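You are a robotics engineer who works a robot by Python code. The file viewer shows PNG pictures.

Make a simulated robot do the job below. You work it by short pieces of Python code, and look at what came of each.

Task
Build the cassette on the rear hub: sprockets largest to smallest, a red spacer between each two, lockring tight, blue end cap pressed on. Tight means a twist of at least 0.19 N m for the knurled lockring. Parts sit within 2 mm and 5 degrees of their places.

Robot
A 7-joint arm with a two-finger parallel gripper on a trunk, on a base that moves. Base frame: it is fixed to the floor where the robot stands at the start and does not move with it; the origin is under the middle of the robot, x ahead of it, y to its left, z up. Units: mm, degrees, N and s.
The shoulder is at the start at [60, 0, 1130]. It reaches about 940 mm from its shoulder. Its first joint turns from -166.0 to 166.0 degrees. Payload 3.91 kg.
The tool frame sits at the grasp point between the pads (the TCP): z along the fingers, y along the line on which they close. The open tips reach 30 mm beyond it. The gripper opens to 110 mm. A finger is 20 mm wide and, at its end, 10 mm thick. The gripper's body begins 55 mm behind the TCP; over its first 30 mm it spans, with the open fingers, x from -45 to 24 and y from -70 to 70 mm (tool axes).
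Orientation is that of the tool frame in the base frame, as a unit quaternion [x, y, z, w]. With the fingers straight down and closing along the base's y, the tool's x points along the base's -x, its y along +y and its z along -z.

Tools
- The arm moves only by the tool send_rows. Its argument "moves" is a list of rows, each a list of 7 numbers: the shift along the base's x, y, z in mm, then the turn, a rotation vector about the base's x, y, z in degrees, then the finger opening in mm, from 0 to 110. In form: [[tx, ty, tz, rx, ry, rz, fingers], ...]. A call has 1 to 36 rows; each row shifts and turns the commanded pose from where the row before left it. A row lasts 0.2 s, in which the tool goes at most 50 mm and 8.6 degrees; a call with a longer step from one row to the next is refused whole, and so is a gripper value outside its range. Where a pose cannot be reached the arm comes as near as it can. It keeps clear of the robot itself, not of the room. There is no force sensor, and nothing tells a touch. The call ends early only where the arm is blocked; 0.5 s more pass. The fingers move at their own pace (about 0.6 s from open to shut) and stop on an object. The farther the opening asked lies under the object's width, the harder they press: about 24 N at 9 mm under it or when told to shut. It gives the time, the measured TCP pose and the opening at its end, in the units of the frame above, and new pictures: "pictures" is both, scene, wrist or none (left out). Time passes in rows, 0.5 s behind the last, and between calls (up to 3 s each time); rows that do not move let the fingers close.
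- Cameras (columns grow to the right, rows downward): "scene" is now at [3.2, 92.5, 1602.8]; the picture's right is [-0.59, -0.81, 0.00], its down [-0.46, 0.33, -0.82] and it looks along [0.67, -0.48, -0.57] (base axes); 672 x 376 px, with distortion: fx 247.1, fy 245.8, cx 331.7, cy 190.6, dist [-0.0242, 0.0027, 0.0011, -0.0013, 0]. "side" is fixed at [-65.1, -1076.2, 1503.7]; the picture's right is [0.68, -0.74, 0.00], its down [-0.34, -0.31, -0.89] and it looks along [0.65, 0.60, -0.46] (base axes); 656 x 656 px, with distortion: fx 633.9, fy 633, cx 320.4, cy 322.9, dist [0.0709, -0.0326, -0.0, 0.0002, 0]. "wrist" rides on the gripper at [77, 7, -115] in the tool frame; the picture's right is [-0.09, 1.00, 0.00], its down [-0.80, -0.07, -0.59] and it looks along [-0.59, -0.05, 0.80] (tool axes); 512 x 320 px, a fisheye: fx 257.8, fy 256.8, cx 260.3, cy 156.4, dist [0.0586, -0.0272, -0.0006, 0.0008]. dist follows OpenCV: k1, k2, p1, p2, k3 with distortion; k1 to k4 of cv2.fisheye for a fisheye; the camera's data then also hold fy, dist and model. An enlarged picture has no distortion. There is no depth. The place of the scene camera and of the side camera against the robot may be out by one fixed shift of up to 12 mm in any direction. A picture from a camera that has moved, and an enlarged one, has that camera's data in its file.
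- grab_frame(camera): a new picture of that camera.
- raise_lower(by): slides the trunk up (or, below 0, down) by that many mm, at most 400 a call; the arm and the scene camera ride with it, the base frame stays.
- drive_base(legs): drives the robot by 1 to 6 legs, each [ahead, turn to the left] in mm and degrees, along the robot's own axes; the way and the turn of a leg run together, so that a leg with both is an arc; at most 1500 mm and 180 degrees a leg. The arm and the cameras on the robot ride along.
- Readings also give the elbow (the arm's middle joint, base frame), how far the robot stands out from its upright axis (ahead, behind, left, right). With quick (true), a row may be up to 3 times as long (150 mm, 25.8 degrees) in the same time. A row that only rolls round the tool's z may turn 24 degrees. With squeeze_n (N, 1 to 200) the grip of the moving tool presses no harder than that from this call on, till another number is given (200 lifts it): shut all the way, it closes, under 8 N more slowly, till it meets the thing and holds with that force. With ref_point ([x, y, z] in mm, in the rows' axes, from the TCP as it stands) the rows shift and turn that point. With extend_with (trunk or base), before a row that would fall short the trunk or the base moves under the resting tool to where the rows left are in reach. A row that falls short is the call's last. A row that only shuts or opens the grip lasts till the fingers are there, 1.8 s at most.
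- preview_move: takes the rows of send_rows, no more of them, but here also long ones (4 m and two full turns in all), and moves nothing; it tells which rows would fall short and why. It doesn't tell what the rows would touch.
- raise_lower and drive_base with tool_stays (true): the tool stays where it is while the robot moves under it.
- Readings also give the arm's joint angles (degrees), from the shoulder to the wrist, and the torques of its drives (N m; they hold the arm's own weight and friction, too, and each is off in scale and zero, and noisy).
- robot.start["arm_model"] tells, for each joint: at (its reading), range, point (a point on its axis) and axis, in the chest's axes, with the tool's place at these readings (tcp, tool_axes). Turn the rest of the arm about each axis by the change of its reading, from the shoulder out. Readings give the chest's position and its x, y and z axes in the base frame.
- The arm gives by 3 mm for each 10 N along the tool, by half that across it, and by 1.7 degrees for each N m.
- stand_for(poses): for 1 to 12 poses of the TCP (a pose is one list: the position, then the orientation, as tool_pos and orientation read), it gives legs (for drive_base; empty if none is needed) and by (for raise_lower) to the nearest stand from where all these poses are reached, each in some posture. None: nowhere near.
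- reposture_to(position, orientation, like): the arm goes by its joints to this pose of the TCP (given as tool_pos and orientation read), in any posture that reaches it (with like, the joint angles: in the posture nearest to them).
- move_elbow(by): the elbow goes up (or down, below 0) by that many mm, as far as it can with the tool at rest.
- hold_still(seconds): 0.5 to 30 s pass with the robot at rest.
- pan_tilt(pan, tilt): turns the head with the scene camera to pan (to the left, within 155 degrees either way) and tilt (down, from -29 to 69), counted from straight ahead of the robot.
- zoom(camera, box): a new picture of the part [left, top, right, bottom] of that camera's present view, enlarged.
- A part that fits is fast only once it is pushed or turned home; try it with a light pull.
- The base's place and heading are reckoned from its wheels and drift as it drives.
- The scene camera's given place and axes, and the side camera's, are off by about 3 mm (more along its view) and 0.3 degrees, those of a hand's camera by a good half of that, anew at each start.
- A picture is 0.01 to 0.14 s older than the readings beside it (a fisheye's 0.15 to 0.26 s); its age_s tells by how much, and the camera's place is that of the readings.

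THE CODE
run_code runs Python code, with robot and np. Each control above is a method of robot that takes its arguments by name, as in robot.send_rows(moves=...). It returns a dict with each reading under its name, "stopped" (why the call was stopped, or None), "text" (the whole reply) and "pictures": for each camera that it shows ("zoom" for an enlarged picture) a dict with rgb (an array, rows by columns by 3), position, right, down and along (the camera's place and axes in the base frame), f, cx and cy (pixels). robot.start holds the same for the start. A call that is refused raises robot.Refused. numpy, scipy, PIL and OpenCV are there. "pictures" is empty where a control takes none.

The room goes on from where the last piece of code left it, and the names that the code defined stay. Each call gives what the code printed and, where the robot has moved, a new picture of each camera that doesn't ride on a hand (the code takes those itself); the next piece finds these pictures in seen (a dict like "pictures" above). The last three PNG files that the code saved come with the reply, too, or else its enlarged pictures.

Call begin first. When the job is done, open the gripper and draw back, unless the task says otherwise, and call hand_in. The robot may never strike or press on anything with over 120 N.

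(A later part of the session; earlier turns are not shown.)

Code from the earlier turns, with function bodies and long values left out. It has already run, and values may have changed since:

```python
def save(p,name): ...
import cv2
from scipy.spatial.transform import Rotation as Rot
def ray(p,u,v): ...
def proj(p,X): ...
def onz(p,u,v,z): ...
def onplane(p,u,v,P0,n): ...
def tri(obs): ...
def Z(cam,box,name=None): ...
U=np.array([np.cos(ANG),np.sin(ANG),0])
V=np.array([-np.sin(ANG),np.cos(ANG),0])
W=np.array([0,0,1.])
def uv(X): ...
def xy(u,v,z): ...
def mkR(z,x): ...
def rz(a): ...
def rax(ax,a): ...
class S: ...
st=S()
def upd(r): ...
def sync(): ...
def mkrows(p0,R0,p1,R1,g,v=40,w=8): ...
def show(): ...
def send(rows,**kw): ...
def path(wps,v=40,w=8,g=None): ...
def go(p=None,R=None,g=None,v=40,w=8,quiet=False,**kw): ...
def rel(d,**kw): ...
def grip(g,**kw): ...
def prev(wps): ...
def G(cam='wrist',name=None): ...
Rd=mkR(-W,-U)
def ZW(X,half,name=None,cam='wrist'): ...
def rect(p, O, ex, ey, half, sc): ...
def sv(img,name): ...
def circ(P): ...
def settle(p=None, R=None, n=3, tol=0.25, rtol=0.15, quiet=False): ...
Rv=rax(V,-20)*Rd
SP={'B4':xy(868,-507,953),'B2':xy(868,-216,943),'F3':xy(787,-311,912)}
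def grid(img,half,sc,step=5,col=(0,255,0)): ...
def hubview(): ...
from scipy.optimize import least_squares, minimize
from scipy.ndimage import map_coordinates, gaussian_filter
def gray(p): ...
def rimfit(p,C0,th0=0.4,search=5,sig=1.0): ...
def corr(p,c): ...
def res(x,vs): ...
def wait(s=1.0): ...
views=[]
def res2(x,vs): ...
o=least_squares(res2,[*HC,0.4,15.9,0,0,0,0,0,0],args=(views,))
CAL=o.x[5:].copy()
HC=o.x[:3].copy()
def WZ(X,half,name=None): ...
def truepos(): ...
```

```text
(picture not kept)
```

```python
def campose(h,C=None):
    # full position of hub rim centre as seen (scale -> height)
    x,f=rimfit(h,HC,search=4)
    X=np.array([x[0],x[1],HC[2]]); o=h['position']; return o+(X-o)/(x[3]/1.011),x[2]
def rep(tag):
    wait(0.7); h=WZ(HC,48); X,th=campose(h)
    print(tag,'meas-cmd',st.p-st.cp,'true-cmd',st.p-(X-HC)-st.cp,'q',st.q)
def trunk(by):
    r=upd(robot.raise_lower(by=by)); st.cp=st.cp+W*by; return r
rep('0')
for by in (-3,-3,-3,-3,6,6):
    r=trunk(by); rep('trunk %g %s'%(by,r['trunk travel left (down, up)']))
for i in range(4):
    rel((0,0,-3),v=0.3,quiet=True); rep('slow')
for i in range(6):
    rel((0,0,1),quiet=True); rep('1mm')
for i in range(3):
    send([[0,0,0,0,0,0,110]]*3); rep('zero')
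for g in (60,110):
    grip(g); rep('grip')
sv(np.zeros((8,8,3),np.uint8),'a.png')
```

```text
0 meas-cmd [0.25 0.96 2.3 ] true-cmd [ 0.15 -0.67  1.84] q [-25.7  23.6 -40.4 111.2  18.7  51.9 -22.5]
trunk -3 [-572.0, 38.0] meas-cmd [-0.55  2.16  1.6 ] true-cmd [-0.45  2.1   0.95] q [-26.   23.8 -40.8 111.2  19.   51.9 -22.7]
trunk -3 [-569.0, 41.0] meas-cmd [-0.75  1.66  1.8 ] true-cmd [0.62 2.12 0.82] q [-26.   23.8 -40.9 111.1  19.   52.  -22.8]
trunk -3 [-566.0, 44.0] meas-cmd [-0.35  1.16  2.  ] true-cmd [-0.18  1.44  1.22] q [-26.   23.8 -40.9 111.1  19.   52.  -22.8]
trunk -3 [-563.0, 47.0] meas-cmd [-1.25  0.96  2.8 ] true-cmd [-1.83  1.14  1.39] q [-26.   23.8 -40.9 111.1  19.   52.  -22.7]
trunk 6 [-569.0, 41.0] meas-cmd [-0.65  0.96  2.8 ] true-cmd [-1.04  0.57  2.46] q [-26.1  23.6 -40.9 111.   18.9  52.2 -22.6]
trunk 6 [-575.0, 35.0] meas-cmd [-1.25  1.86  1.4 ] true-cmd [-1.95  1.23  1.23] q [-26.1  23.4 -41.  110.9  18.7  52.4 -22.5]
slow meas-cmd [0.05 0.96 1.8 ] true-cmd [0.52 1.43 1.69] q [-25.8  23.8 -40.8 111.1  19.   52.  -22.8]
slow meas-cmd [-0.35  1.56  1.3 ] true-cmd [-0.64  2.27  1.08] q [-25.7  23.9 -40.6 111.5  19.2  51.5 -22.9]
slow meas-cmd [ 0.45  1.66 -0.  ] true-cmd [0.41 2.21 0.36] q [-25.3  24.4 -40.3 111.4  19.5  51.1 -23.2]
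slow meas-cmd [-1.35 -0.04  1.8 ] true-cmd [-1.72  0.14  0.46] q [-25.3  24.4 -40.2 111.7  19.6  50.8 -23.3]
1mm meas-cmd [-0.15  1.36  1.7 ] true-cmd [-0.23  1.54  0.76] q [-25.3  24.4 -40.2 111.6  19.5  50.9 -23.2]
1mm meas-cmd [0.85 0.96 1.5 ] true-cmd [1.8  0.44 1.4 ] q [-25.5  24.3 -40.2 111.6  19.4  51.  -23. ]
1mm meas-cmd [-0.25  1.06  1.8 ] true-cmd [-0.08  0.87  1.13] q [-25.4  24.2 -40.3 111.5  19.3  51.2 -23.1]
1mm meas-cmd [0.35 1.06 2.2 ] true-cmd [0.1  0.4  1.54] q [-25.4  24.1 -40.3 111.4  19.3  51.3 -23. ]
1mm meas-cmd [-0.85 -0.54  2.5 ] true-cmd [-1.3  -0.92  0.96] q [-25.5  24.  -40.3 111.4  19.2  51.4 -22.9]
1mm meas-cmd [0.85 0.86 2.3 ] true-cmd [0.18 0.64 2.1 ] q [-25.4  24.  -40.4 111.3  19.1  51.6 -23. ]
zero meas-cmd [0.85 0.86 2.3 ] true-cmd [0.22 0.63 2.07] q [-25.4  24.  -40.4 111.3  19.1  51.6 -23. ]
zero meas-cmd [0.85 0.86 2.3 ] true-cmd [0.17 0.65 2.15] q [-25.4  24.  -40.4 111.3  19.1  51.6 -23. ]
zero meas-cmd [0.85 0.86 2.3 ] true-cmd [0.21 0.64 2.09] q [-25.4  24.  -40.4 111.3  19.1  51.6 -23. ]
width 59.7
grip meas-cmd [0.95 0.96 2.1 ] true-cmd [0.28 0.78 1.92] q [-25.4  24.  -40.4 111.3  19.1  51.5 -23. ]
width 110.1
grip meas-cmd [1.05 1.06 2.  ] true-cmd [0.47 0.77 1.53] q [-25.4  24.  -40.4 111.3  19.1  51.5 -22.9]
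at 156 s; pictures: scene, side, a.png
```

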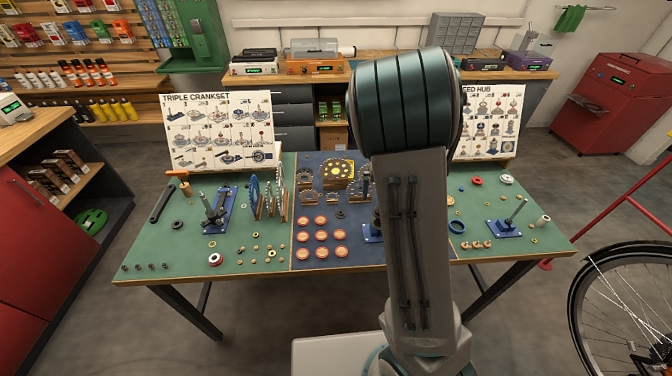

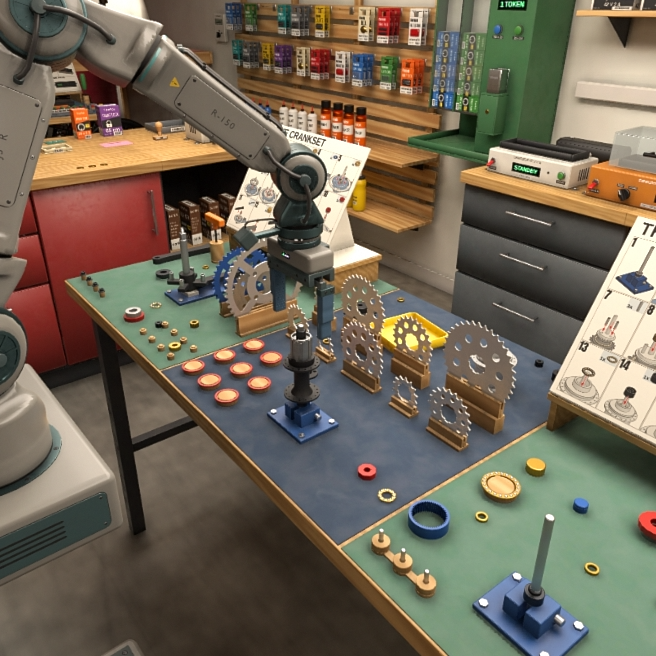

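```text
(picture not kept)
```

```python
def rep(tag):
    wait(0.7); h=WZ(HC,48); X,th=campose(h)
    M=np.array([h['right'],h['down'],h['along']]); xc=M@(X-h['position'])
    if not hasattr(st,'M0'): st.M0=M
    true=-st.M0.T@xc
    if not hasattr(st,'t0'): st.t0=true-st.cp
    print(tag,'meas-cmd',st.p-st.cp,'cam-meas',h['position']-st.p,'true-cmd',true-st.cp-st.t0,'rot',np.degrees(Rot.from_matrix(M.T@st.M0).as_rotvec()),st.q)
rep(0)
for d in [(0,0,-1)]*5+[(0.3,0,0)]*5+[(0,0,-3)]*3+[(0,0,14)]:
    rel(d,quiet=True); rep(d)
sv(np.zeros((8,8,3),np.uint8),'a.png')
```

```text
0 meas-cmd [1.15 1.16 2.  ] cam-meas [-75.69  19.32 114.28] true-cmd [0. 0. 0.] rot [-0.  0.  0.] [-25.4  24.  -40.4 111.3  19.1  51.5 -22.9]
(0, 0, -1) meas-cmd [-1.35  0.16  1.5 ] cam-meas [-73.49  19.42 114.38] true-cmd [ 0.08  0.08 -0.08] rot [ 0.06  0.06 -0.01] [-25.4  24.1 -40.3 111.3  19.2  51.4 -23. ]
(0, 0, -1) meas-cmd [-1.35  0.16  2.5 ] cam-meas [-73.49  19.42 114.38] true-cmd [0.05 0.09 1.  ] rot [ 0.06  0.06 -0.01] [-25.4  24.1 -40.3 111.3  19.2  51.4 -23. ]
(0, 0, -1) meas-cmd [0.85 1.46 2.4 ] cam-meas [-76.99  19.22 114.98] true-cmd [0.11 0.15 0.88] rot [ 0.14  0.05 -0.01] [-25.3  24.2 -40.2 111.4  19.3  51.2 -23.1]
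(0, 0, -1) meas-cmd [-0.75  0.76  1.8 ] cam-meas [-73.29  20.12 114.78] true-cmd [0.08 0.32 1.19] rot [ 0.    0.09 -0.01] [-25.3  24.3 -40.1 111.4  19.4  51.1 -23.1]
(0, 0, -1) meas-cmd [-0.55 -0.34  0.7 ] cam-meas [-73.99  19.82 115.98] true-cmd [0.28 0.36 0.58] rot [0.11 0.03 0.02] [-25.2  24.4 -40.  111.5  19.5  50.9 -23.2]
(0.3, 0, 0) meas-cmd [-0.85 -0.34  0.8 ] cam-meas [-73.99  19.82 115.88] true-cmd [-0.04  0.38  0.67] rot [0.11 0.02 0.02] [-25.2  24.4 -40.  111.5  19.5  50.9 -23.2]
(0.3, 0, 0) meas-cmd [-1.15 -0.34  0.8 ] cam-meas [-73.99  19.82 115.88] true-cmd [-0.35  0.36  0.64] rot [0.11 0.03 0.02] [-25.2  24.4 -40.  111.5  19.5  50.9 -23.2]
(0.3, 0, 0) meas-cmd [-1.45  0.96  0.5 ] cam-meas [-72.39  20.33 114.48] true-cmd [-0.31  1.4  -0.57] rot [-0.09 -0.04  0.04] [-25.2  24.5 -40.  111.6  19.6  50.8 -23.1]
(0.3, 0, 0) meas-cmd [0.05 0.56 1.1 ] cam-meas [-74.59  19.52 115.68] true-cmd [0.18 0.27 0.34] rot [ 0.04 -0.08  0.  ] [-25.1  24.6 -40.  111.3  19.6  51.  -23.2]
(0.3, 0, 0) meas-cmd [0.75 0.86 1.3 ] cam-meas [-75.89  20.52 116.28] true-cmd [0.02 0.33 1.06] rot [ 0.09 -0.02  0.01] [-25.1  24.5 -40.  111.2  19.5  51.1 -23.1]
(0, 0, -3) meas-cmd [0.65 0.76 2.4 ] cam-meas [-75.49  19.12 114.18] true-cmd [0.25 0.41 0.94] rot [ 0.06  0.01 -0.16] [-24.9  24.9 -39.8 111.4  19.8  50.7 -23.3]
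(0, 0, -3) meas-cmd [0.15 0.66 1.2 ] cam-meas [-75.49  20.02 115.48] true-cmd [0.25 0.52 1.03] rot [0.04 0.16 0.07] [-24.8  25.1 -39.6 111.6  20.   50.3 -23.5]
(0, 0, -3) meas-cmd [-0.35  0.56  1.1 ] cam-meas [-74.69  20.82 114.58] true-cmd [-0.56  0.87  0.89] rot [ 0.07 -0.01 -0.1 ] [-24.6  25.3 -39.4 111.9  20.3  49.7 -23.7]
(0, 0, 14) meas-cmd [ 0.35  1.76 -0.2 ] cam-meas [-74.79  19.12 115.28] true-cmd [ 0.09  0.96 -0.57] rot [ 0.05 -0.    0.03] [-25.2  24.2 -39.9 111.1  19.1  51.5 -22.7]
at 173 s; pictures: scene, side, a.png
```

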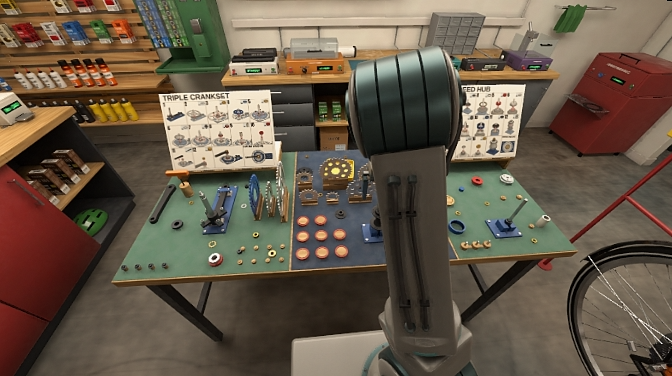

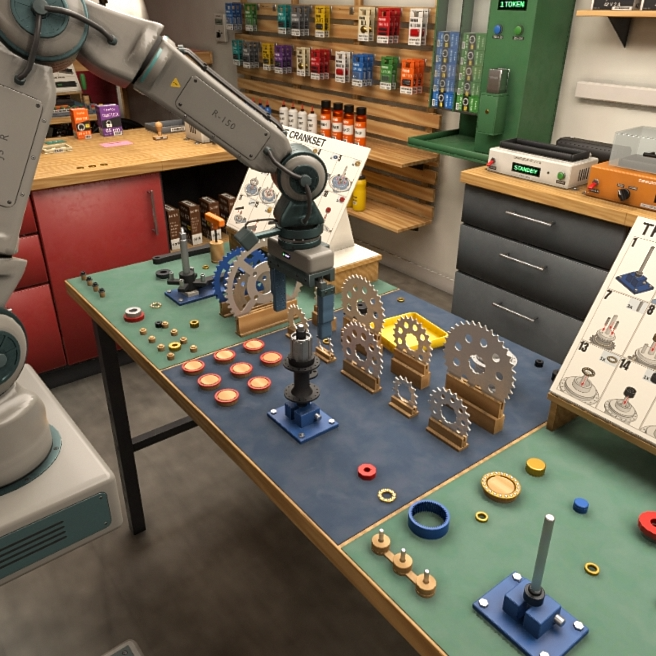

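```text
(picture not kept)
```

```python
HC0=np.array([556.15,-450.56,1013.])
lst=[(0,0,0,0,60),(0,0,40,0,60),(0,0,0,0,110),(0,15,40,0,60),(0,-20,-10,0,60),(60,0,0,0,60),(110,0,0,0,60),(110,15,40,0,60),(0,0,10,30,60),(0,0,10,-30,60),(-60,0,0,0,60),(-120,0,0,0,60),(-120,15,40,0,60),(0,0,0,0,60)]
for v,(yaw,tilt,du,dv,dz) in zip(views,lst):
    Y=rz(yaw); v['cp']=HC0+Y.apply(U*du+V*dv)+W*dz; v['cR']=Y*rax(V,tilt)*Rd
dp=np.mean([v['p']-v['cp'] for v in views],0); dr=np.mean([(v['R']*v['cR'].inv()).as_rotvec() for v in views],0)
print(dp,np.degrees(dr))
for v in views: v['cp']=v['cp']+dp; v['cR']=Rot.from_rotvec(dr)*v['cR']
st.cp=st.cp+dp; st.cR=Rot.from_rotvec(dr)*st.cR
def camR(p): return Rot.from_matrix(np.array([p['right'],p['down'],p['along']]).T)
MT=np.mean([v['R'].inv().apply(v['pic']['position']-v['p']) for v in views],0)
MR=Rot.concatenate([v['R'].inv()*camR(v['pic']) for v in views]).mean()
print(MT,MR.as_matrix().T)
def posed(p,cp,cR,c=None):
    c=CAL if c is None else c
    q=dict(p); q['position']=cp+cR.apply(MT+c[:3]); M=(cR*MR*Rot.from_rotvec(np.radians(c[3:6]))).as_matrix()
    q['right'],q['down'],q['along']=M.T; q['cp']=np.array(cp); q['cR']=cR
    return q
def res3(x,vs):
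    k=np.radians(np.arange(9)*40.+x[3]); X=np.stack([x[0]+x[4]*np.cos(k),x[1]+x[4]*np.sin(k),np.full(9,x[2])],1)
    out=[]
    for v in vs:
        p=posed(v['pic'],v['cp'],v['cR'],x[5:]); d=np.linalg.norm(p['position']-X.mean(0))
        out.append((proj(p,X)-v['px']).ravel()*d/p['f']/3/0.3)
    return np.concatenate(out+[x[5:8]/2,x[8:]/0.25])
o=least_squares(res3,[*HC,0.4,15.9,0,0,0,0,0,0],args=(views,)); print(o.x)
print(res3(o.x,views)[:-6].reshape(len(views),9,2).mean(1).T*0.9)
print(np.sqrt(np.diag(np.linalg.inv(o.jac.T@o.jac))))
```

```text
[0.47 1.36 2.39] [-0.15  0.09  0.14]
[  77.15    6.34 -114.19] [[-0.09  1.   -0.  ]
 [-0.8  -0.07 -0.59]
 [-0.59 -0.05  0.8 ]]
[ 555.55 -450.94 1016.09   -0.21   15.74    1.18    1.16    4.34   -0.9    -0.74    0.13]
[[-0.06  2.66 -0.55 -1.67 -1.57  0.59  0.75  0.19 -0.28 -0.28 -0.13  0.07 -0.14  0.36]
 [ 0.23 -0.58  1.51  0.8   0.15 -0.29  0.44  0.07 -0.21 -0.58  0.23 -0.39 -1.05 -0.37]]
[0.1  0.09 0.53 0.34 0.1  0.64 0.62 1.01 0.19 0.19 0.18]
at 173 s; pictures: none, as the robot has not moved
```

```python
def fused(p,c=None):
    c=CAL if c is None else c
    Rt=Rot.concatenate([st.R,camR(p)*MR.inv()]).mean()
    pt=0.4*st.p+0.6*(np.array(p['position'])-Rt.apply(MT))
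    return posed(p,pt,Rt,c)
def toolcam(p,c=None): return posed(p,np.zeros(3),Rot.identity(),c)
def res4(x,vs):
    k=np.radians(np.arange(9)*40.+x[3]); X=np.stack([x[0]+x[4]*np.cos(k),x[1]+x[4]*np.sin(k),np.full(9,x[2])],1)
    out=[]
    for v in vs:
        Rt=Rot.concatenate([v['R'],camR(v['pic'])*MR.inv()]).mean()
        pt=0.4*v['p']+0.6*(np.array(v['pic']['position'])-Rt.apply(MT))
        p=posed(v['pic'],pt,Rt,x[5:]); d=np.linalg.norm(p['position']-X.mean(0))
        out.append((proj(p,X)-v['px']).ravel()*d/p['f']/3/0.4)
    return np.concatenate(out+[x[5:8]/2,x[8:]/0.25])
o=least_squares(res4,[*HC,0.4,15.9,0,0,0,0,0,0],args=(views,)); print(o.x)
print(res4(o.x,views)[:-6].reshape(len(views),9,2).mean(1).T*1.2)
CAL=o.x[5:].copy(); HC=o.x[:3].copy()
go(xy(560,-520,1080),Rd); grip(0); wait(1)
a=toolcam(Z('wrist',[200,60,330,190]))
def mark(img,p,X,col=(255,0,0),r=2):
    for q in proj(p,X): cv2.circle(img,(int(round(q[0]*16)),int(round(q[1]*16))),r*16,col,1,cv2.LINE_AA,4)
im=a['rgb'].copy(); mark(im,a,[[10,y,z] for y in(-10,0,10) for z in (-20,-10,0,10,20,30)]); sv(im,'a.png')
c=proj(G('side'),st.p)[0]; b=Z('side',[c[0]-60,c[1]-80,c[0]+60,c[1]+40],'b.png')
grip(44); wait(1)
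a=toolcam(Z('wrist',[170,30,350,210])); im=a['rgb'].copy(); mark(im,a,[[10,y,z] for y in(-32,-22,22,32) for z in (-20,-10,0,10,20,30)]); sv(im,'c.png')
```

```text
[ 555.44 -450.91 1016.19    0.12   16.02   -0.02   -1.18   -0.31    0.      0.01    0.16]
[[ 0.21  0.06  0.39 -0.51 -0.11  0.51  0.43 -0.48 -0.68  0.63 -0.61 -0.03  0.17 -0.01]
 [-0.47  0.23  0.09  0.41  0.48 -0.34 -0.57  0.39 -0.38  0.65 -0.41 -0.01 -0.19  0.08]]
p [ 456.2 -609.7 1079.7] uv [ 556.96 -519.28 1079.7 ] err [-2.87  1.25 -0.3 ] rerr [-0.12 -0.1   0.1 ] w 110.1 q [ -4.7  22.2 -44.2 113.4  19.5  51.8 -48. ] tq [  0.05 -12.29  -2.4   -6.81   0.1    0.07   0.07]
width 0.0
width 44.2
at 178 s; pictures: scene, side, a.png, b.png, c.png
```

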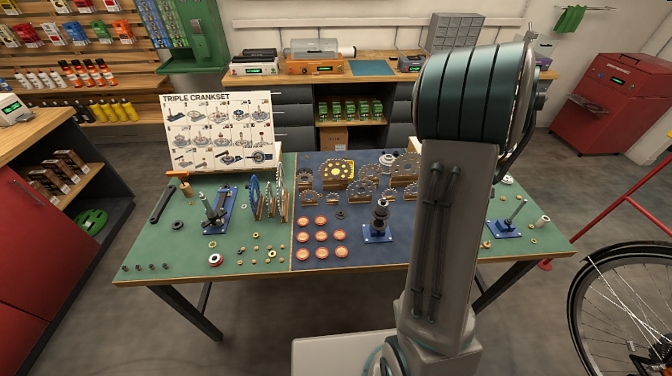

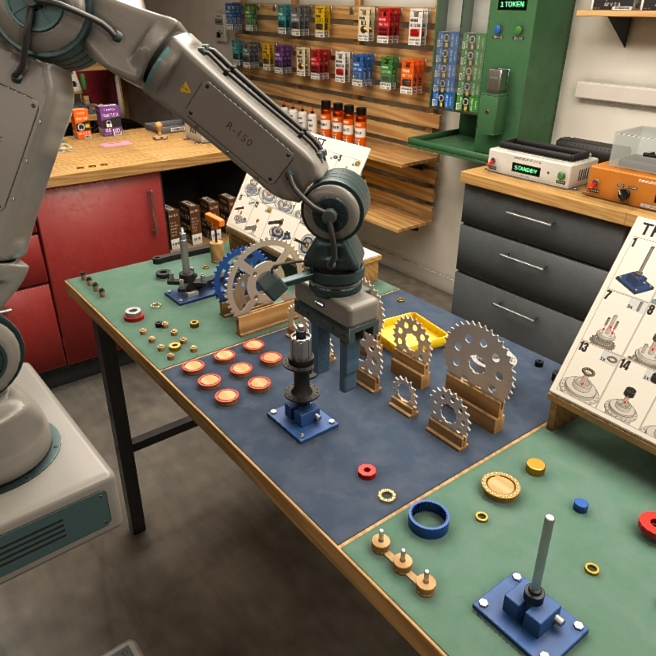

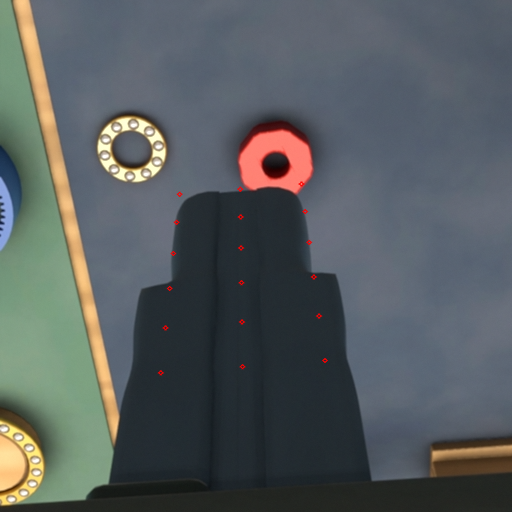

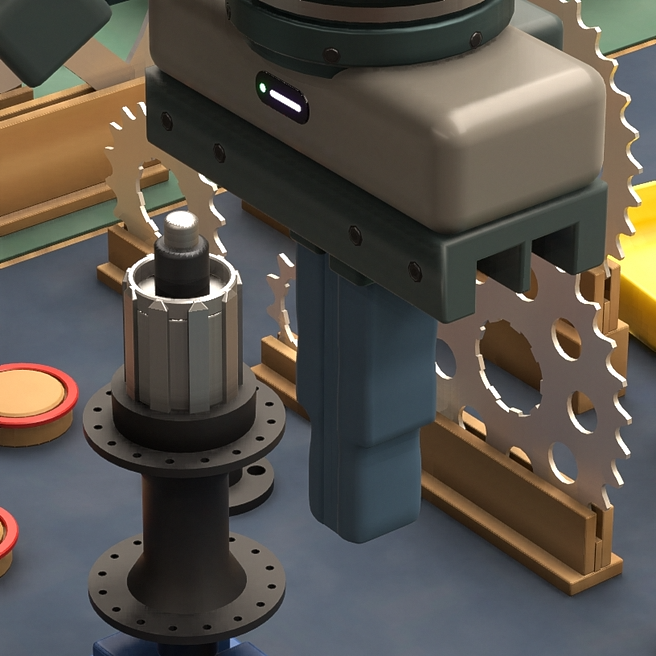

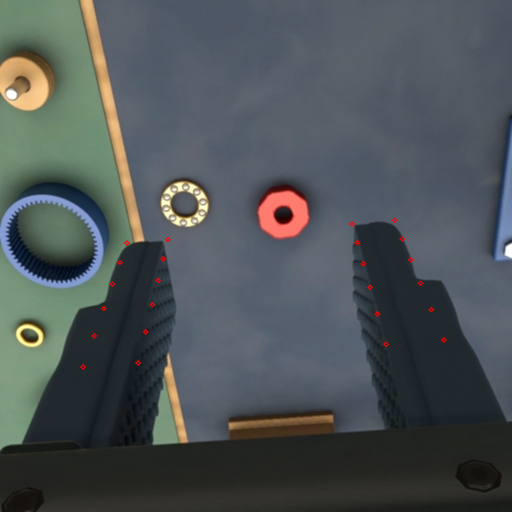

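```python
def WZ(X,half,name=None): return fused(ZW(X,half,name))
def prep(p,sig):
    key='blur%g'%sig
    if key not in p: p[key]=cv2.GaussianBlur(p['rgb'].astype(np.float32),(0,0),sig)
    return p[key]
def pproj(p,X):
    if 'dist' in p: return proj(p,X)
    c=(X-p['position'])@np.array([p['right'],p['down'],p['along']]).T
    return np.stack([p['f']*c[:,0]/c[:,2]+p['cx'],p['f']*c[:,1]/c[:,2]+p['cy']],1)
def samp(img,q):
    return np.stack([map_coordinates(img[...,i],[q[:,1],q[:,0]],order=1,mode='nearest') for i in range(3)],1)
def escore(p,P,N,sig,pw=0.5):
    img=prep(p,sig); q=pproj(p,P); t=pproj(p,P+N*0.1)-q   # N here is the edge tangent
    t/=np.linalg.norm(t,axis=1,keepdims=True)+1e-9; n=np.stack([-t[:,1],t[:,0]],1)*sig
    d=np.linalg.norm(samp(img,q+n)-samp(img,q-n),axis=1)
    return np.mean((d+2)**pw)
def circle2(r,n,c=(0,0),a0=0,a1=360):
    a=np.radians(np.linspace(a0,a1,n,endpoint=False))
    return np.stack([c[0]+r*np.cos(a),c[1]+r*np.sin(a)],1),np.stack([-np.sin(a),np.cos(a)],1)
def R2(a): a=np.radians(a); return np.array([[np.cos(a),-np.sin(a)],[np.sin(a),np.cos(a)]])
BORE=dict(rmin=16.35,rmaj=17.65,hw=2.6)
def bore2():
    P=[];T=[]
    for k in range(9):
        M=R2(40*k); b=BORE
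        p=[[b['rmin'],y] for y in np.linspace(-2.1,2.1,7)]; t=[[0,1]]*7
        for s in (-1,1):
            p+=[[x,s*b['hw']] for x in (16.6,16.8,17.0,17.2)]; t+=[[1,0]]*4
        a,bb=circle2(b['rmaj'],8,a0=11.5,a1=31); p+=list(a); t+=list(bb)
        P.append(np.array(p)@M.T); T.append(np.array(t,float)@M.T)
    return np.vstack(P),np.vstack(T)
def holes2(rh,r,ks=range(9)):
    L=[circle2(r,20,c=R2(40*k)@[rh,0]) for k in ks]
    return np.vstack([l[0] for l in L]),np.vstack([l[1] for l in L])
def lift2(m,O,ex,ey,ang=0,s=1):
    M=R2(ang); P=m[0]@M.T*s; T=m[1]@M.T; B=np.array([ex,ey],float)
    return np.array(O)+P@B,T@B
def cat(*ms): return np.vstack([m[0] for m in ms]),np.vstack([m[1] for m in ms])
def nm(f,x0,step):
    x0=np.array(x0,float)
    return minimize(f,x0,method='Nelder-Mead',options=dict(initial_simplex=np.vstack([x0,x0+np.diag(step)]),xatol=2e-3,fatol=1e-4,maxiter=1500))
def planefit(p,m,O,ex,ey,ang=0,search=4,scale=False,asearch=(0,),rot=True):
    ex=np.array(ex,float); ey=np.array(ey,float); O=np.array(O,float)
    def f(x,sig): return -escore(p,*lift2(m,O+x[0]*ex+x[1]*ey,ex,ey,x[2] if rot else ang,x[3] if scale else 1),sig)
    gs=np.arange(-search,search+.01,0.5)
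    cand=sorted((f([a,b,ang+c,1],2.5),a,b,ang+c) for a in gs for b in gs for c in asearch)
    best=None
    for cd in cand[:4]:
        o=nm(lambda x:f(x,2.0),[*cd[1:],1],[.3,.3,1,.01]); o=nm(lambda x:f(x,1.2),o.x,[.1,.1,.3,.003])
        if best is None or o.fun<best.fun: best=o
    x=best.x
    return O+x[0]*ex+x[1]*ey,(x[2] if rot else ang),(x[3] if scale else 1),-best.fun
def overlay(p,PS,cols=((255,0,0),(0,255,0),(0,160,255)),up=1):
    im=cv2.resize(p['rgb'],None,fx=up,fy=up,interpolation=cv2.INTER_CUBIC)
    for P,c in zip(PS,cols):
        for q in (pproj(p,P)+.5)*up-.5: cv2.circle(im,(int(round(q[0]*16)),int(round(q[1]*16))),10,c,-1,cv2.LINE_AA,4)
    return im
c=SP['B4']
go(xy(600,-510,1110),Rv,g=110,quiet=True)
go(c-U*55+W*120,Rv,quiet=True); wait(1); v1=WZ(c,85); v1b=WZ(c,32)
go(c+U*5+W*125,Rd,quiet=True); wait(1); v2=WZ(c,75); v2b=WZ(c,32)
ims=[]
for v in (v1b,v2b):
    O,a,s,f=planefit(v,bore2(),c,-V,W,search=8,scale=True); print(uv(O),a,s,f); v['O']=O
    ims.append(overlay(v,[lift2(bore2(),O,-V,W,a,s)[0]]))
sv(np.hstack(ims),'a.png')
X,e=tri([(v,*pproj(v,v['O'][None])[0]) for v in (v1b,v2b)]); print(uv(X),e)
```

```text
[ 868.   -504.88  951.71] -0.00824011479735572 0.9844824384392057 7.6218342781066895
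[ 868.   -505.27  946.24] 1.6060782006067384 0.9943158743079532 6.291518211364746
[ 864.95 -504.93  955.46] [0.15, 0.15]
at 184 s; pictures: scene, side, a.png
```

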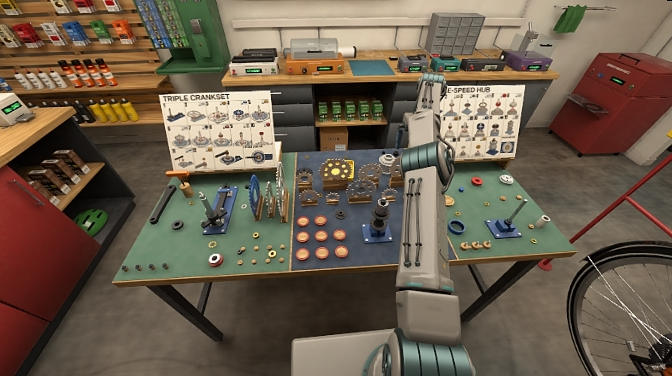

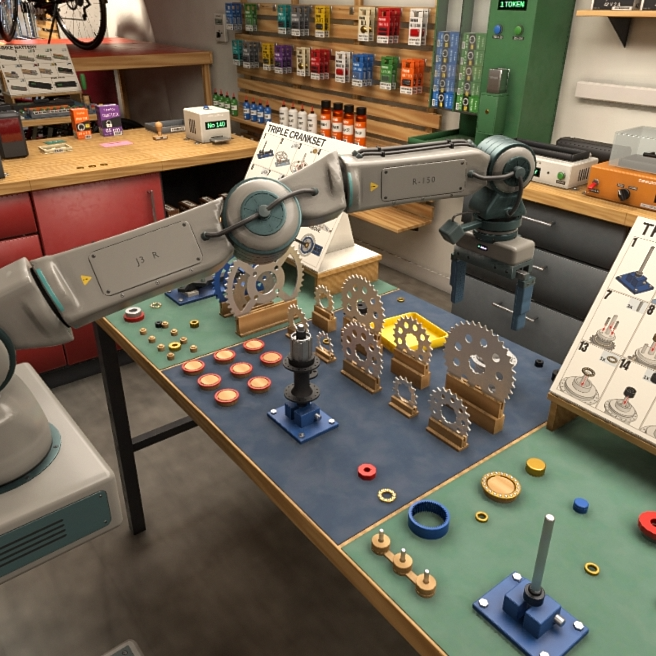

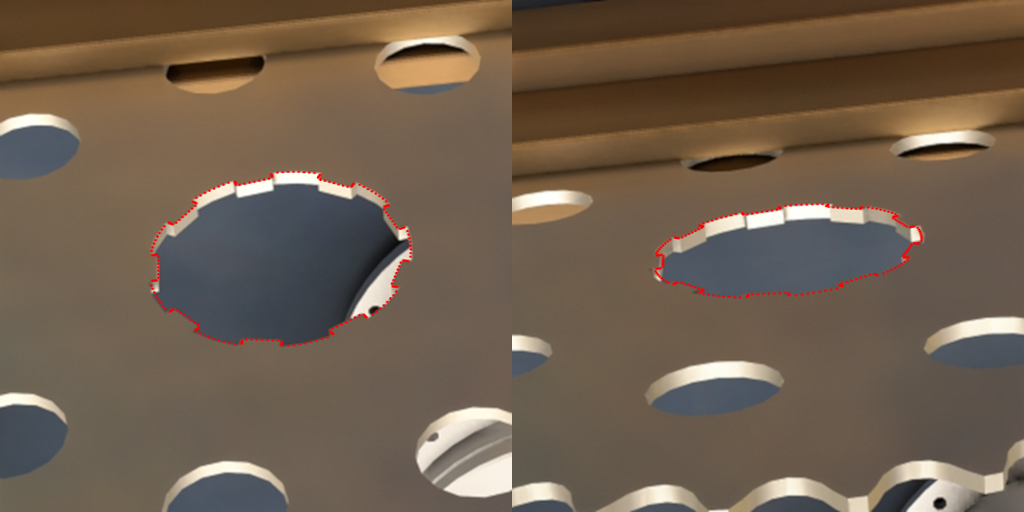

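```python
RA=mkR(-W,V)
c=xy(866,-505,955)
go(c+W*125,RA,g=30); wait(1)
e1=WZ(c+W*45,75,'a.png'); 
im=overlay(e1,[lift2(circle2(75,72),c,-V,W)[0],lift2(circle2(17,18),c,-V,W)[0]],up=2); sv(im,'a.png')
def dirv(phi): return np.cos(np.radians(phi))*U+np.sin(np.radians(phi))*V
d=dirv(120.6); RH=mkR(-d,dirv(210.6)); print(RH.as_matrix())
prev([(c+W*200,RA),(HC+d*70+W*120,RH),(HC+d*70-W*25,RH)])
```

```text
p [ 758.1 -648.1 1080.2] uv [ 860.89 -503.61 1080.2 ] err [-4.79  2.27  0.2 ] rerr [-1.75  0.48 -0.03] w 29.9 q [  9.8  68.4 -41.2  25.2  36.   91.4  65.5] tq [  0.29 -26.39  -2.52  -6.69   0.05   0.05   0.04]
[[-0.94  0.    0.35]
 [-0.35  0.   -0.94]
 [-0.   -1.    0.  ]]
would fall short: row 1 (row 1: the arm is stretched; short by 47.0 mm and 0.0 degrees; another posture of the arm reaches the last pose; with extend_with the robot looks for a place from which the rows are in reach)
at 187 s; pictures: scene, side, a.png
```

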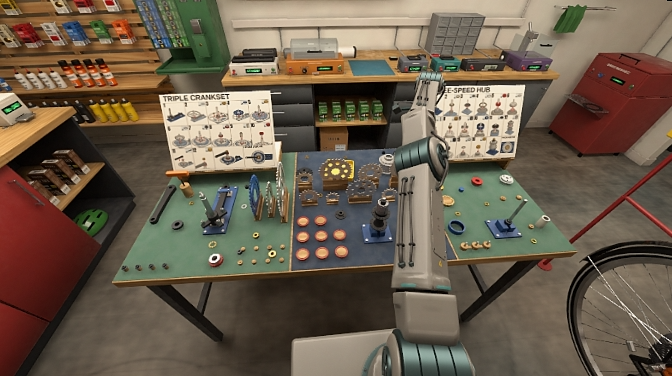

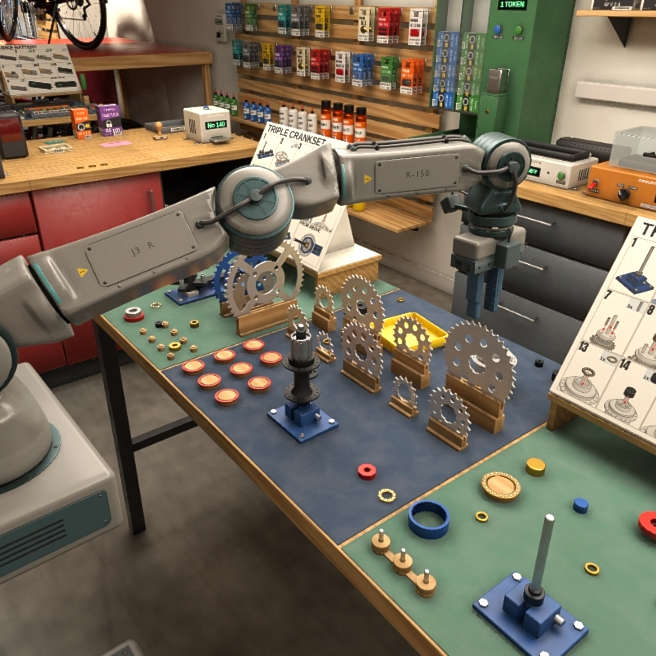

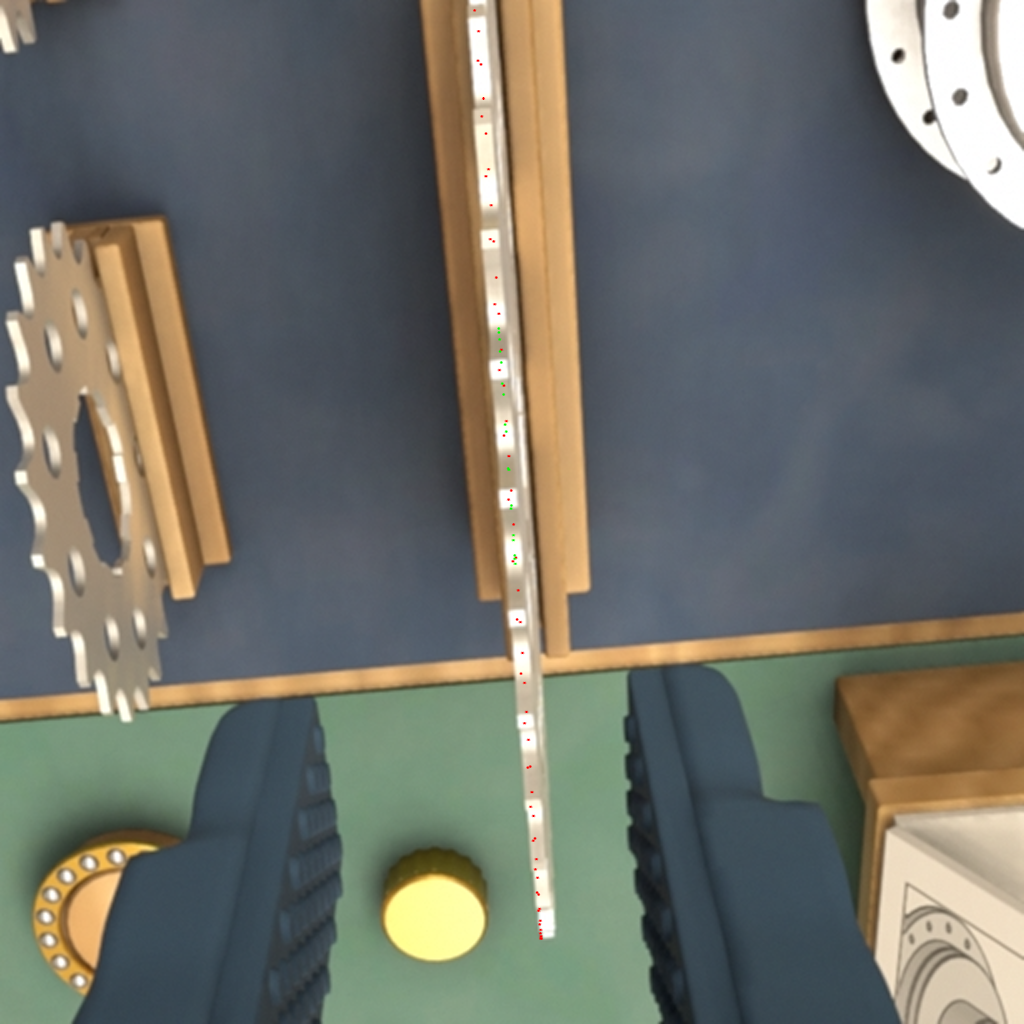

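```python
go(xy(700,-450,1130),RA)
r=upd(robot.drive_base(legs=[[80,0]])); print(r['text'])
r=upd(robot.raise_lower(by=25)); wait(1); sync(); print(r['text'])
```

```text
p [ 602.6 -564.3 1126.9] uv [ 693.01 -448.67 1126.9 ] err [-6.65  2.55 -3.1 ] rerr [-1.7   0.07 -0.19] w 29.9 q [-18.7  36.8 -54.5  89.8  30.   68.5  50.9] tq [  0.17 -16.94  -4.74  -6.88  -0.08   0.06   0.16]
time: 190.4
tool_pos: [681.7, -579.2, 1125.8]
orientation: [0.769, 0.639, -0.011, 0.01]
grip_width: 29.9
joint angles: [-18.5, 36.9, -54.4, 89.6, 30.0, 68.8, 50.9]
joint torques: [-0.11, -17.32, -4.84, -6.6, 0.0, -0.07, 0.09]
elbow: [447.3, -322.6, 1421.3]
trunk travel left (down, up): [-575.0, 35.0]
robot x, y, heading: [145.5, -328.6, -8.5]
stands out: [627.0, 254.0, 258.0, 258.0]
chest position: [142.0, -327.6, 1130.7]
chest axes: [[0.9887, -0.1502, 0.0003], [0.1502, 0.9887, -0.0001], [-0.0002, 0.0001, 1.0]]
head pan, tilt: [-5.1, 45.0]
time: 191.3
tool_pos: [683.2, -578.6, 1149.3]
orientation: [0.769, 0.639, -0.011, 0.01]
grip_width: 29.9
joint angles: [-18.5, 36.9, -54.3, 89.4, 29.9, 68.9, 51.1]
joint torques: [-0.2, -17.7, -5.27, -7.08, -0.08, 0.09, 0.15]
elbow: [447.4, -323.3, 1444.5]
trunk travel left (down, up): [-600.0, 10.0]
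robot x, y, heading: [145.6, -328.6, -8.5]
stands out: [628.0, 254.0, 258.0, 258.0]
chest position: [142.9, -329.3, 1153.2]
chest axes: [[0.9887, -0.1498, -0.0002], [0.1498, 0.9887, -0.0001], [0.0003, 0.0, 1.0]]
head pan, tilt: [-5.1, 45.0]
at 192 s; pictures: scene, side
```

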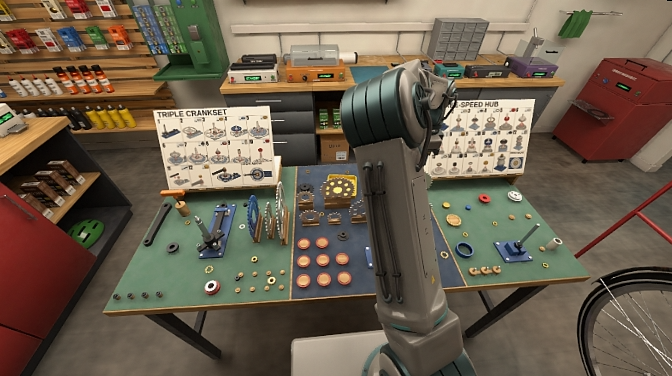

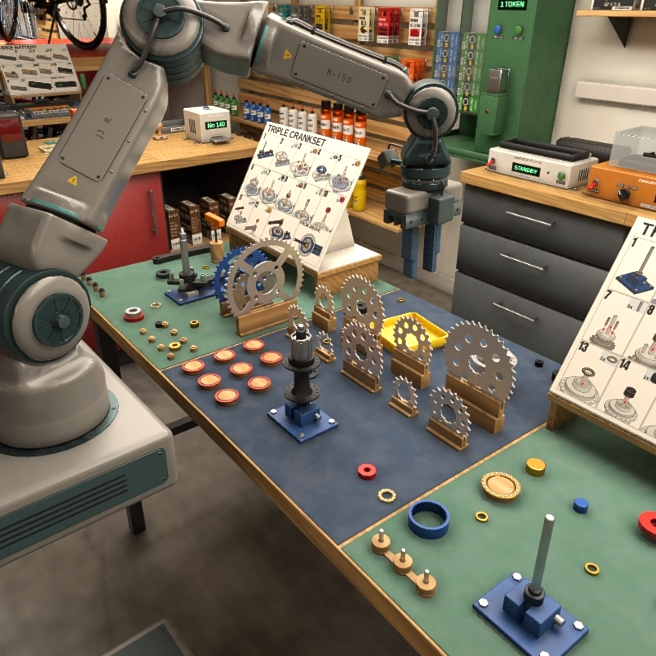

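```python
def est():
    # fused estimate of the true tool pose from the tool and camera readings
    p=fused(G('wrist')); return p['cp'],p['cR']
def fine(p,R,g=None,n=2,v=40,quiet=False):
    go(p,R,g=g,v=v,quiet=True); wait(0.6)
    for i in range(n):
        ep,eR=est(); e=ep-st.cp; er=np.degrees((eR*st.cR.inv()).magnitude())
        if np.linalg.norm(e)<1.1 and er<0.25: break
        st.cp=st.cp+0.8*e; st.cR=Rot.from_rotvec(0.8*(eR*st.cR.inv()).as_rotvec())*st.cR
        go(p,R,quiet=True); wait(0.6)
    if not quiet: show()
def hubfit(h,search=4):
    x,f=rimfit(h,HC,search=search); X=np.array([x[0],x[1],HC[2]]); o=h['position']
    return o+(X-o)/(x[3]/(16.02/15.9)),x[2],f,X
hs=[]
for yaw,tilt,du,dz in [(-90,0,0,60),(-90,15,40,60),(0,15,40,60),(0,0,0,60),(0,-15,0,60)]:
    Y=rz(yaw); fine(HC+Y.apply(U*du)+W*dz,Y*rax(V,tilt)*Rd,g=80,quiet=True)
    h=WZ(HC,48); X,th,f,X0=hubfit(h,search=6); print(X,X0,th,f,st.q); hs.append((h,X0,th))
X,e=tri([(h,*pproj(h,X0[None])[0]) for h,X0,_ in hs]); print(X,e)
prev([(HC+d*70+W*120,RH),(HC+d*70-W*25,RH)])
sv(np.zeros((8,8,3),np.uint8),'a.png')
```

```text
[ 555.67 -451.06 1016.6 ] [ 555.63 -451.24 1016.19] -0.015438092438280586 -0.8080476549631964 [-43.2  20.6 -60.1 127.5  25.4  44.6  57.5]
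[ 555.24 -451.84 1015.25] [ 555.28 -451.81 1016.19] 0.16009981300500342 -0.8886401455764311 [-21.4  22.4 -51.6 123.4  37.6  56.4  37.2]
[ 555.15 -451.   1015.72] [ 555.14 -450.99 1016.19] 0.009574214574681989 -0.8820104643593261 [-19.2  26.9 -33.6 110.3  12.7  62.5 -18.8]
[ 555.12 -451.98 1015.74] [ 554.92 -451.93 1016.19] 0.1497695500547429 -0.8547379809244894 [-22.4  13.6 -35.  127.3  11.6  42.  -19.1]
[ 554.75 -450.75 1016.36] [ 554.86 -450.77 1016.19] -0.1766956298595772 -0.7102691861439883 [-21.4   6.8 -33.4 136.8  16.1  23.1 -24. ]
[ 555.32 -451.47 1015.43] [0.25, 0.37, 0.48, 0.56, 0.57]
every row is in reach
at 213 s; pictures: scene, side, a.png
```

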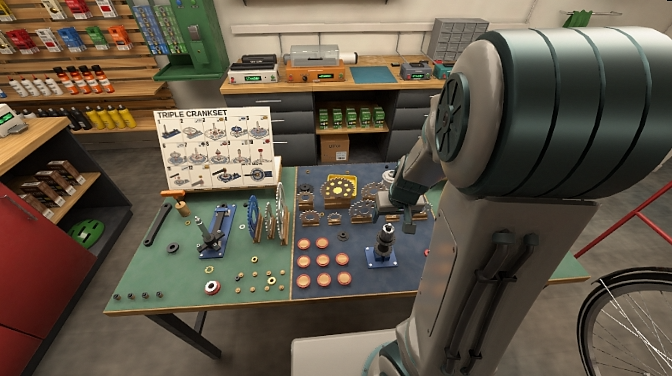

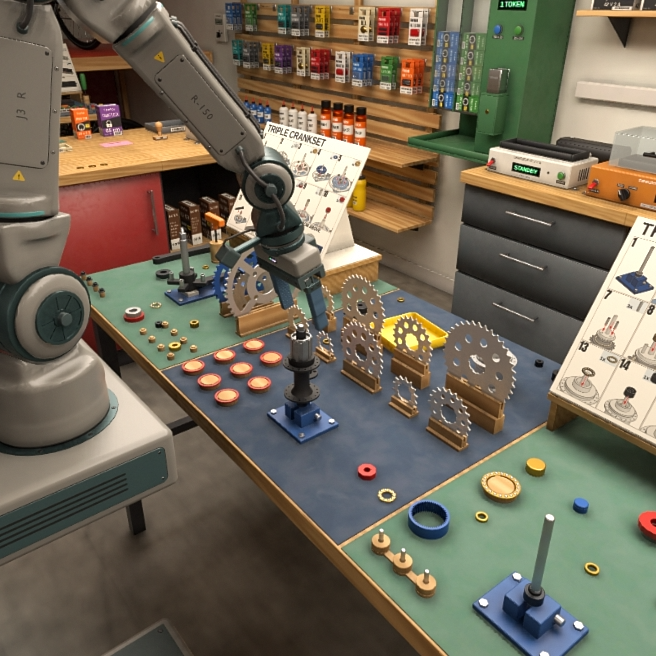

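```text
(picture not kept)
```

```python
HC=np.array([555.25,-451.4,1015.9]); TH=0.05
PHI=TH+10.2+110
d=dirv(PHI); RH=mkR(-d,dirv(PHI+90))
go(xy(740,-420,1200),RA,g=20)
go(HC+d*70+W*140,RH)
go(HC+d*70+W*40,RH)
go(HC+d*70+W*0,RH); wait(1); print(st.r['elbow'])
G('wrist','a.png')
```

```text
p [ 654.2 -546.6 1198.3] uv [ 740.66 -422.11 1198.3 ] err [ 0.27 -2.2  -1.7 ] rerr [-0.09 -0.07  0.22] w 19.7 q [-22.9  27.  -53.6  93.5  22.8  70.9  56.1] tq [ -0.78 -14.83  -3.31  -7.19   0.06  -0.04   0.04]
p [ 531.9 -385.  1156.6] uv [ 591.67 -284.72 1156.6 ] err [0.65 0.64 0.7 ] rerr [-0.15  0.38  0.06] w 19.7 q [-94.5  46.1 -65.6 144.4 -68.7  53.1  66.8] tq [ -0.35 -10.65  -5.25  -1.61  -0.33   1.13   0.11]
p [ 529.8 -384.9 1058. ] uv [ 589.59 -285.   1058.  ] err [-1.45  0.74  2.1 ] rerr [-0.04  0.24  0.07] w 19.7 q [-86.2  62.  -50.8 141.8 -62.9  46.4  79.5] tq [ -0.32 -14.33  -6.19   1.13  -0.22   1.04   0.05]
p [ 528.9 -386.3 1018.3] uv [ 588.95 -286.53 1018.3 ] err [-2.35 -0.66  2.4 ] rerr [-0.19  0.13 -0.01] w 19.7 q [-83.8  68.4 -46.1 139.4 -60.7  44.7  83.5] tq [ -0.4  -15.08  -5.65   1.87  -0.19   1.05   0.1 ]
[319.2, 7.4, 1276.1]
at 223 s; pictures: scene, side, a.png
```

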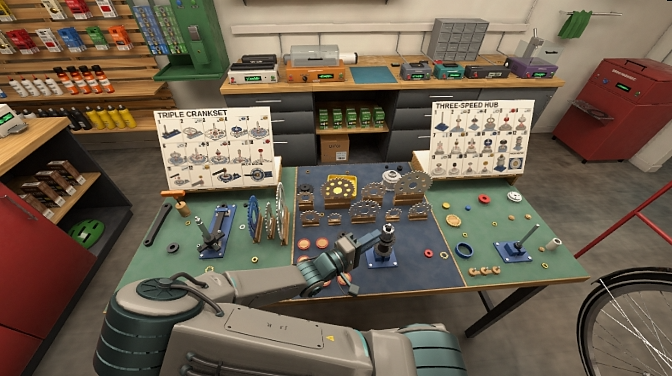

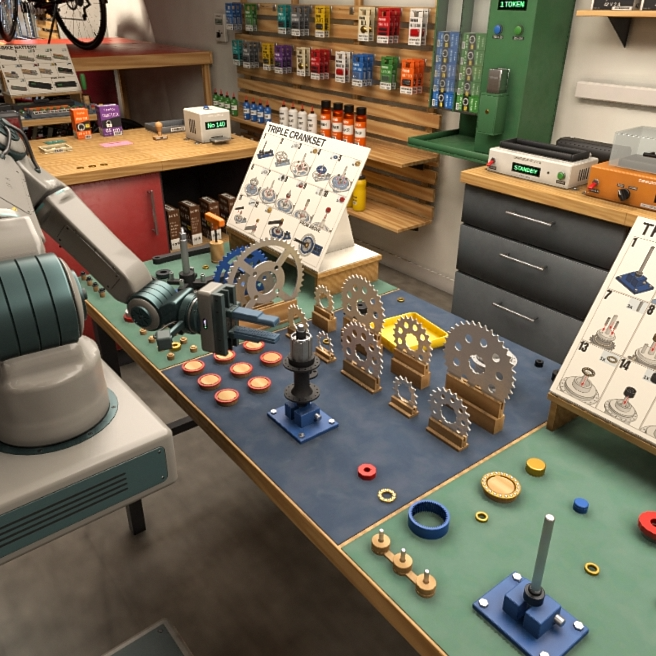

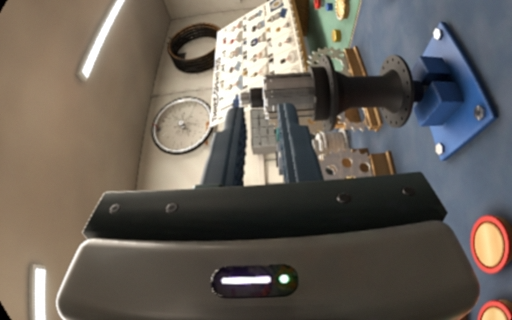

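```python
def vrect(p,C,half,sc,step=5):
    dd=np.array(C)-p['position']; dd[2]=0; dd/=np.linalg.norm(dd)
    return grid(rect(p,C,np.cross(dd,W),W,half,sc),half,sc,step)
h=WZ(HC-W*15,50); sv(vrect(h,HC-W*15,40,10),'a.png')
def ZC(cam,X,half,shift=None):
    p=G(cam); sh=SH[cam] if shift is None else shift
    c=proj(p,np.array(X)-sh)[0]; H,Wd=p['rgb'].shape[:2]; hv=half*H/Wd
    z=Z(cam,[c[0]-half,c[1]-hv,c[0]+half,c[1]+hv]); z['position']=np.array(z['position'])+sh; return z
SH={'side':np.array([-7.,3,-4]),'scene':np.array([-7.,3,-4])}
ims=[]
for cam,half in (('side',40),('scene',35)):
    z=ZC(cam,HC,half); x,f=rimfit(z,HC,search=8,sig=1.0); print(cam,x,f,z['f'],z['rgb'].shape)
    ims.append(grid(rect(z,HC,[1,0,0],[0,1,0],30,10),30,10))
sv(np.hstack(ims),'b.png')
```

```text
side [ 559.8  -448.97   -1.23    1.01] -0.5366043600384862 5191.2 (656, 656, 3)
scene [ 551.56 -451.16    0.33    1.01] -0.5940036532071541 2350.5 (378, 672, 3)
at 223 s; pictures: a.png, b.png
```

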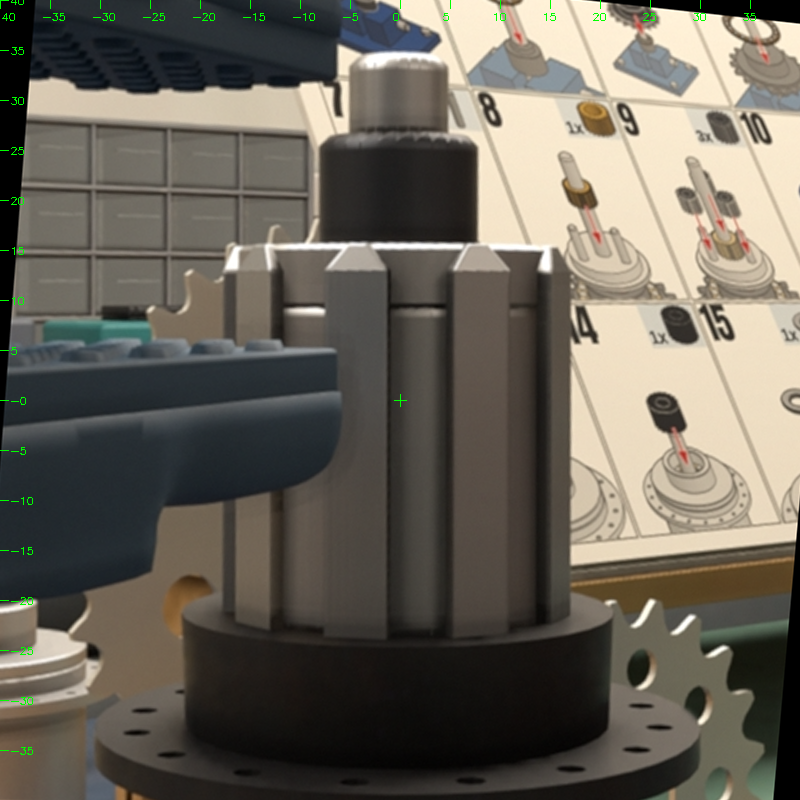

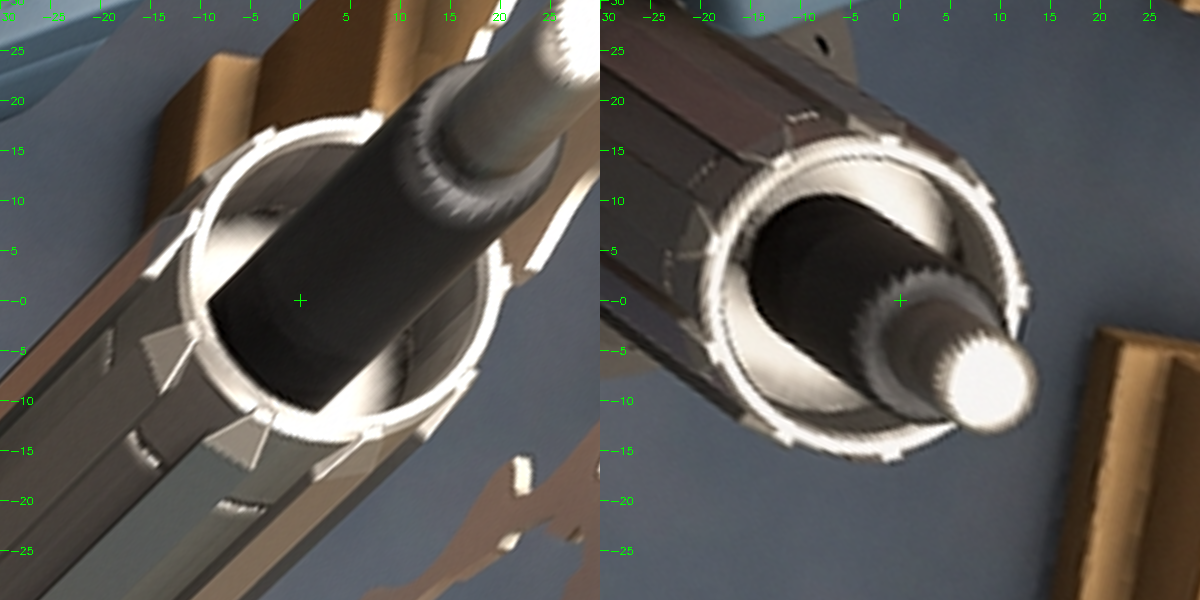

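```python
SH['side']=SH['side']-np.array([559.8-HC[0],-448.97-HC[1],0]); SH['scene']=SH['scene']-np.array([551.56-HC[0],-451.16-HC[1],0])
SYAW={'side':1.28,'scene':0}
def ZC(cam,X,half):
    def fix(z):
        z=dict(z); Y=rz(SYAW[cam]); z['position']=HC+Y.apply(np.array(z['position'])+SH[cam]-HC)
        for k in ('right','down','along'): z[k]=Y.apply(z[k])
        return z
    p=fix(G(cam)); c=proj(p,np.array(X))[0]; H,Wd=p['rgb'].shape[:2]; hv=half*H/Wd
    return fix(Z(cam,[c[0]-half,c[1]-hv,c[0]+half,c[1]+hv]))
go(HC+d*70+W*140,RH,quiet=True); go(xy(740,-420,1200),RA,quiet=True)
c=xy(866,-505,955)
fine(c-U*55+W*130,Rv,g=110); v1=WZ(c,85); v1b=WZ(c,32)
fine(c-U*75+W*105,rax(V,-35)*Rd); v2=WZ(c,85); v2b=WZ(c,32)
for v in (v1b,v2b):
    O,a,s,f=planefit(v,bore2(),c,-V,W,search=4,scale=True); print(uv(O),a,s,f); v['O']=O
sv(grid(rect(v2,c,-V,W,80,6),80,6,10),'b.png')
go(c-U*55+W*140,Rv,quiet=True)
fine(c+W*125,RA,g=30)
e1=WZ(c+W*35,75)
im=overlay(e1,[lift2(circle2(75,72),c,-V,W)[0],lift2(circle2(17,18),c,-V,W)[0]],up=2); sv(im,'a.png')
```

```text
p [ 709.4 -639.1 1084.4] uv [ 811.36 -503.38 1084.4 ] err [ 0.65  1.53 -0.6 ] rerr [-0.31  0.14  0.12] w 109.8 q [ 10.6  32.1 -19.6  97.2  30.8  37.4 -46.7] tq [ -0.2  -18.54  -1.8   -7.15   0.2   -0.21   0.09]
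p [ 689.5 -637.3 1059.3] uv [ 791.46 -505.13 1059.3 ] err [ 0.43 -0.21 -0.7 ] rerr [-0.09  0.07 -0.18] w 109.8 q [ 31.8  28.3   4.4 112.3  60.3  14.9 -82.5] tq [ -0.15 -17.45   0.27  -6.55   0.2   -0.05   0.11]
[ 866.   -505.43  954.73] 0.032439480734446274 0.9701126080973557 7.591395854949951
[ 866.   -506.6   954.04] -0.02356766979204059 0.9809545096282581 6.542396545410156
p [ 762.4 -650.7 1080.7] uv [ 865.58 -505.41 1080.7 ] err [-0.49 -0.33  0.7 ] rerr [0.1  0.24 0.3 ] w 30.3 q [ -1.   54.3 -44.   65.1  36.   73.8  51.3] tq [ -0.05 -23.23  -5.01  -6.33   0.03  -0.01   0.09]
at 243 s; pictures: scene, side, b.png, a.png
```

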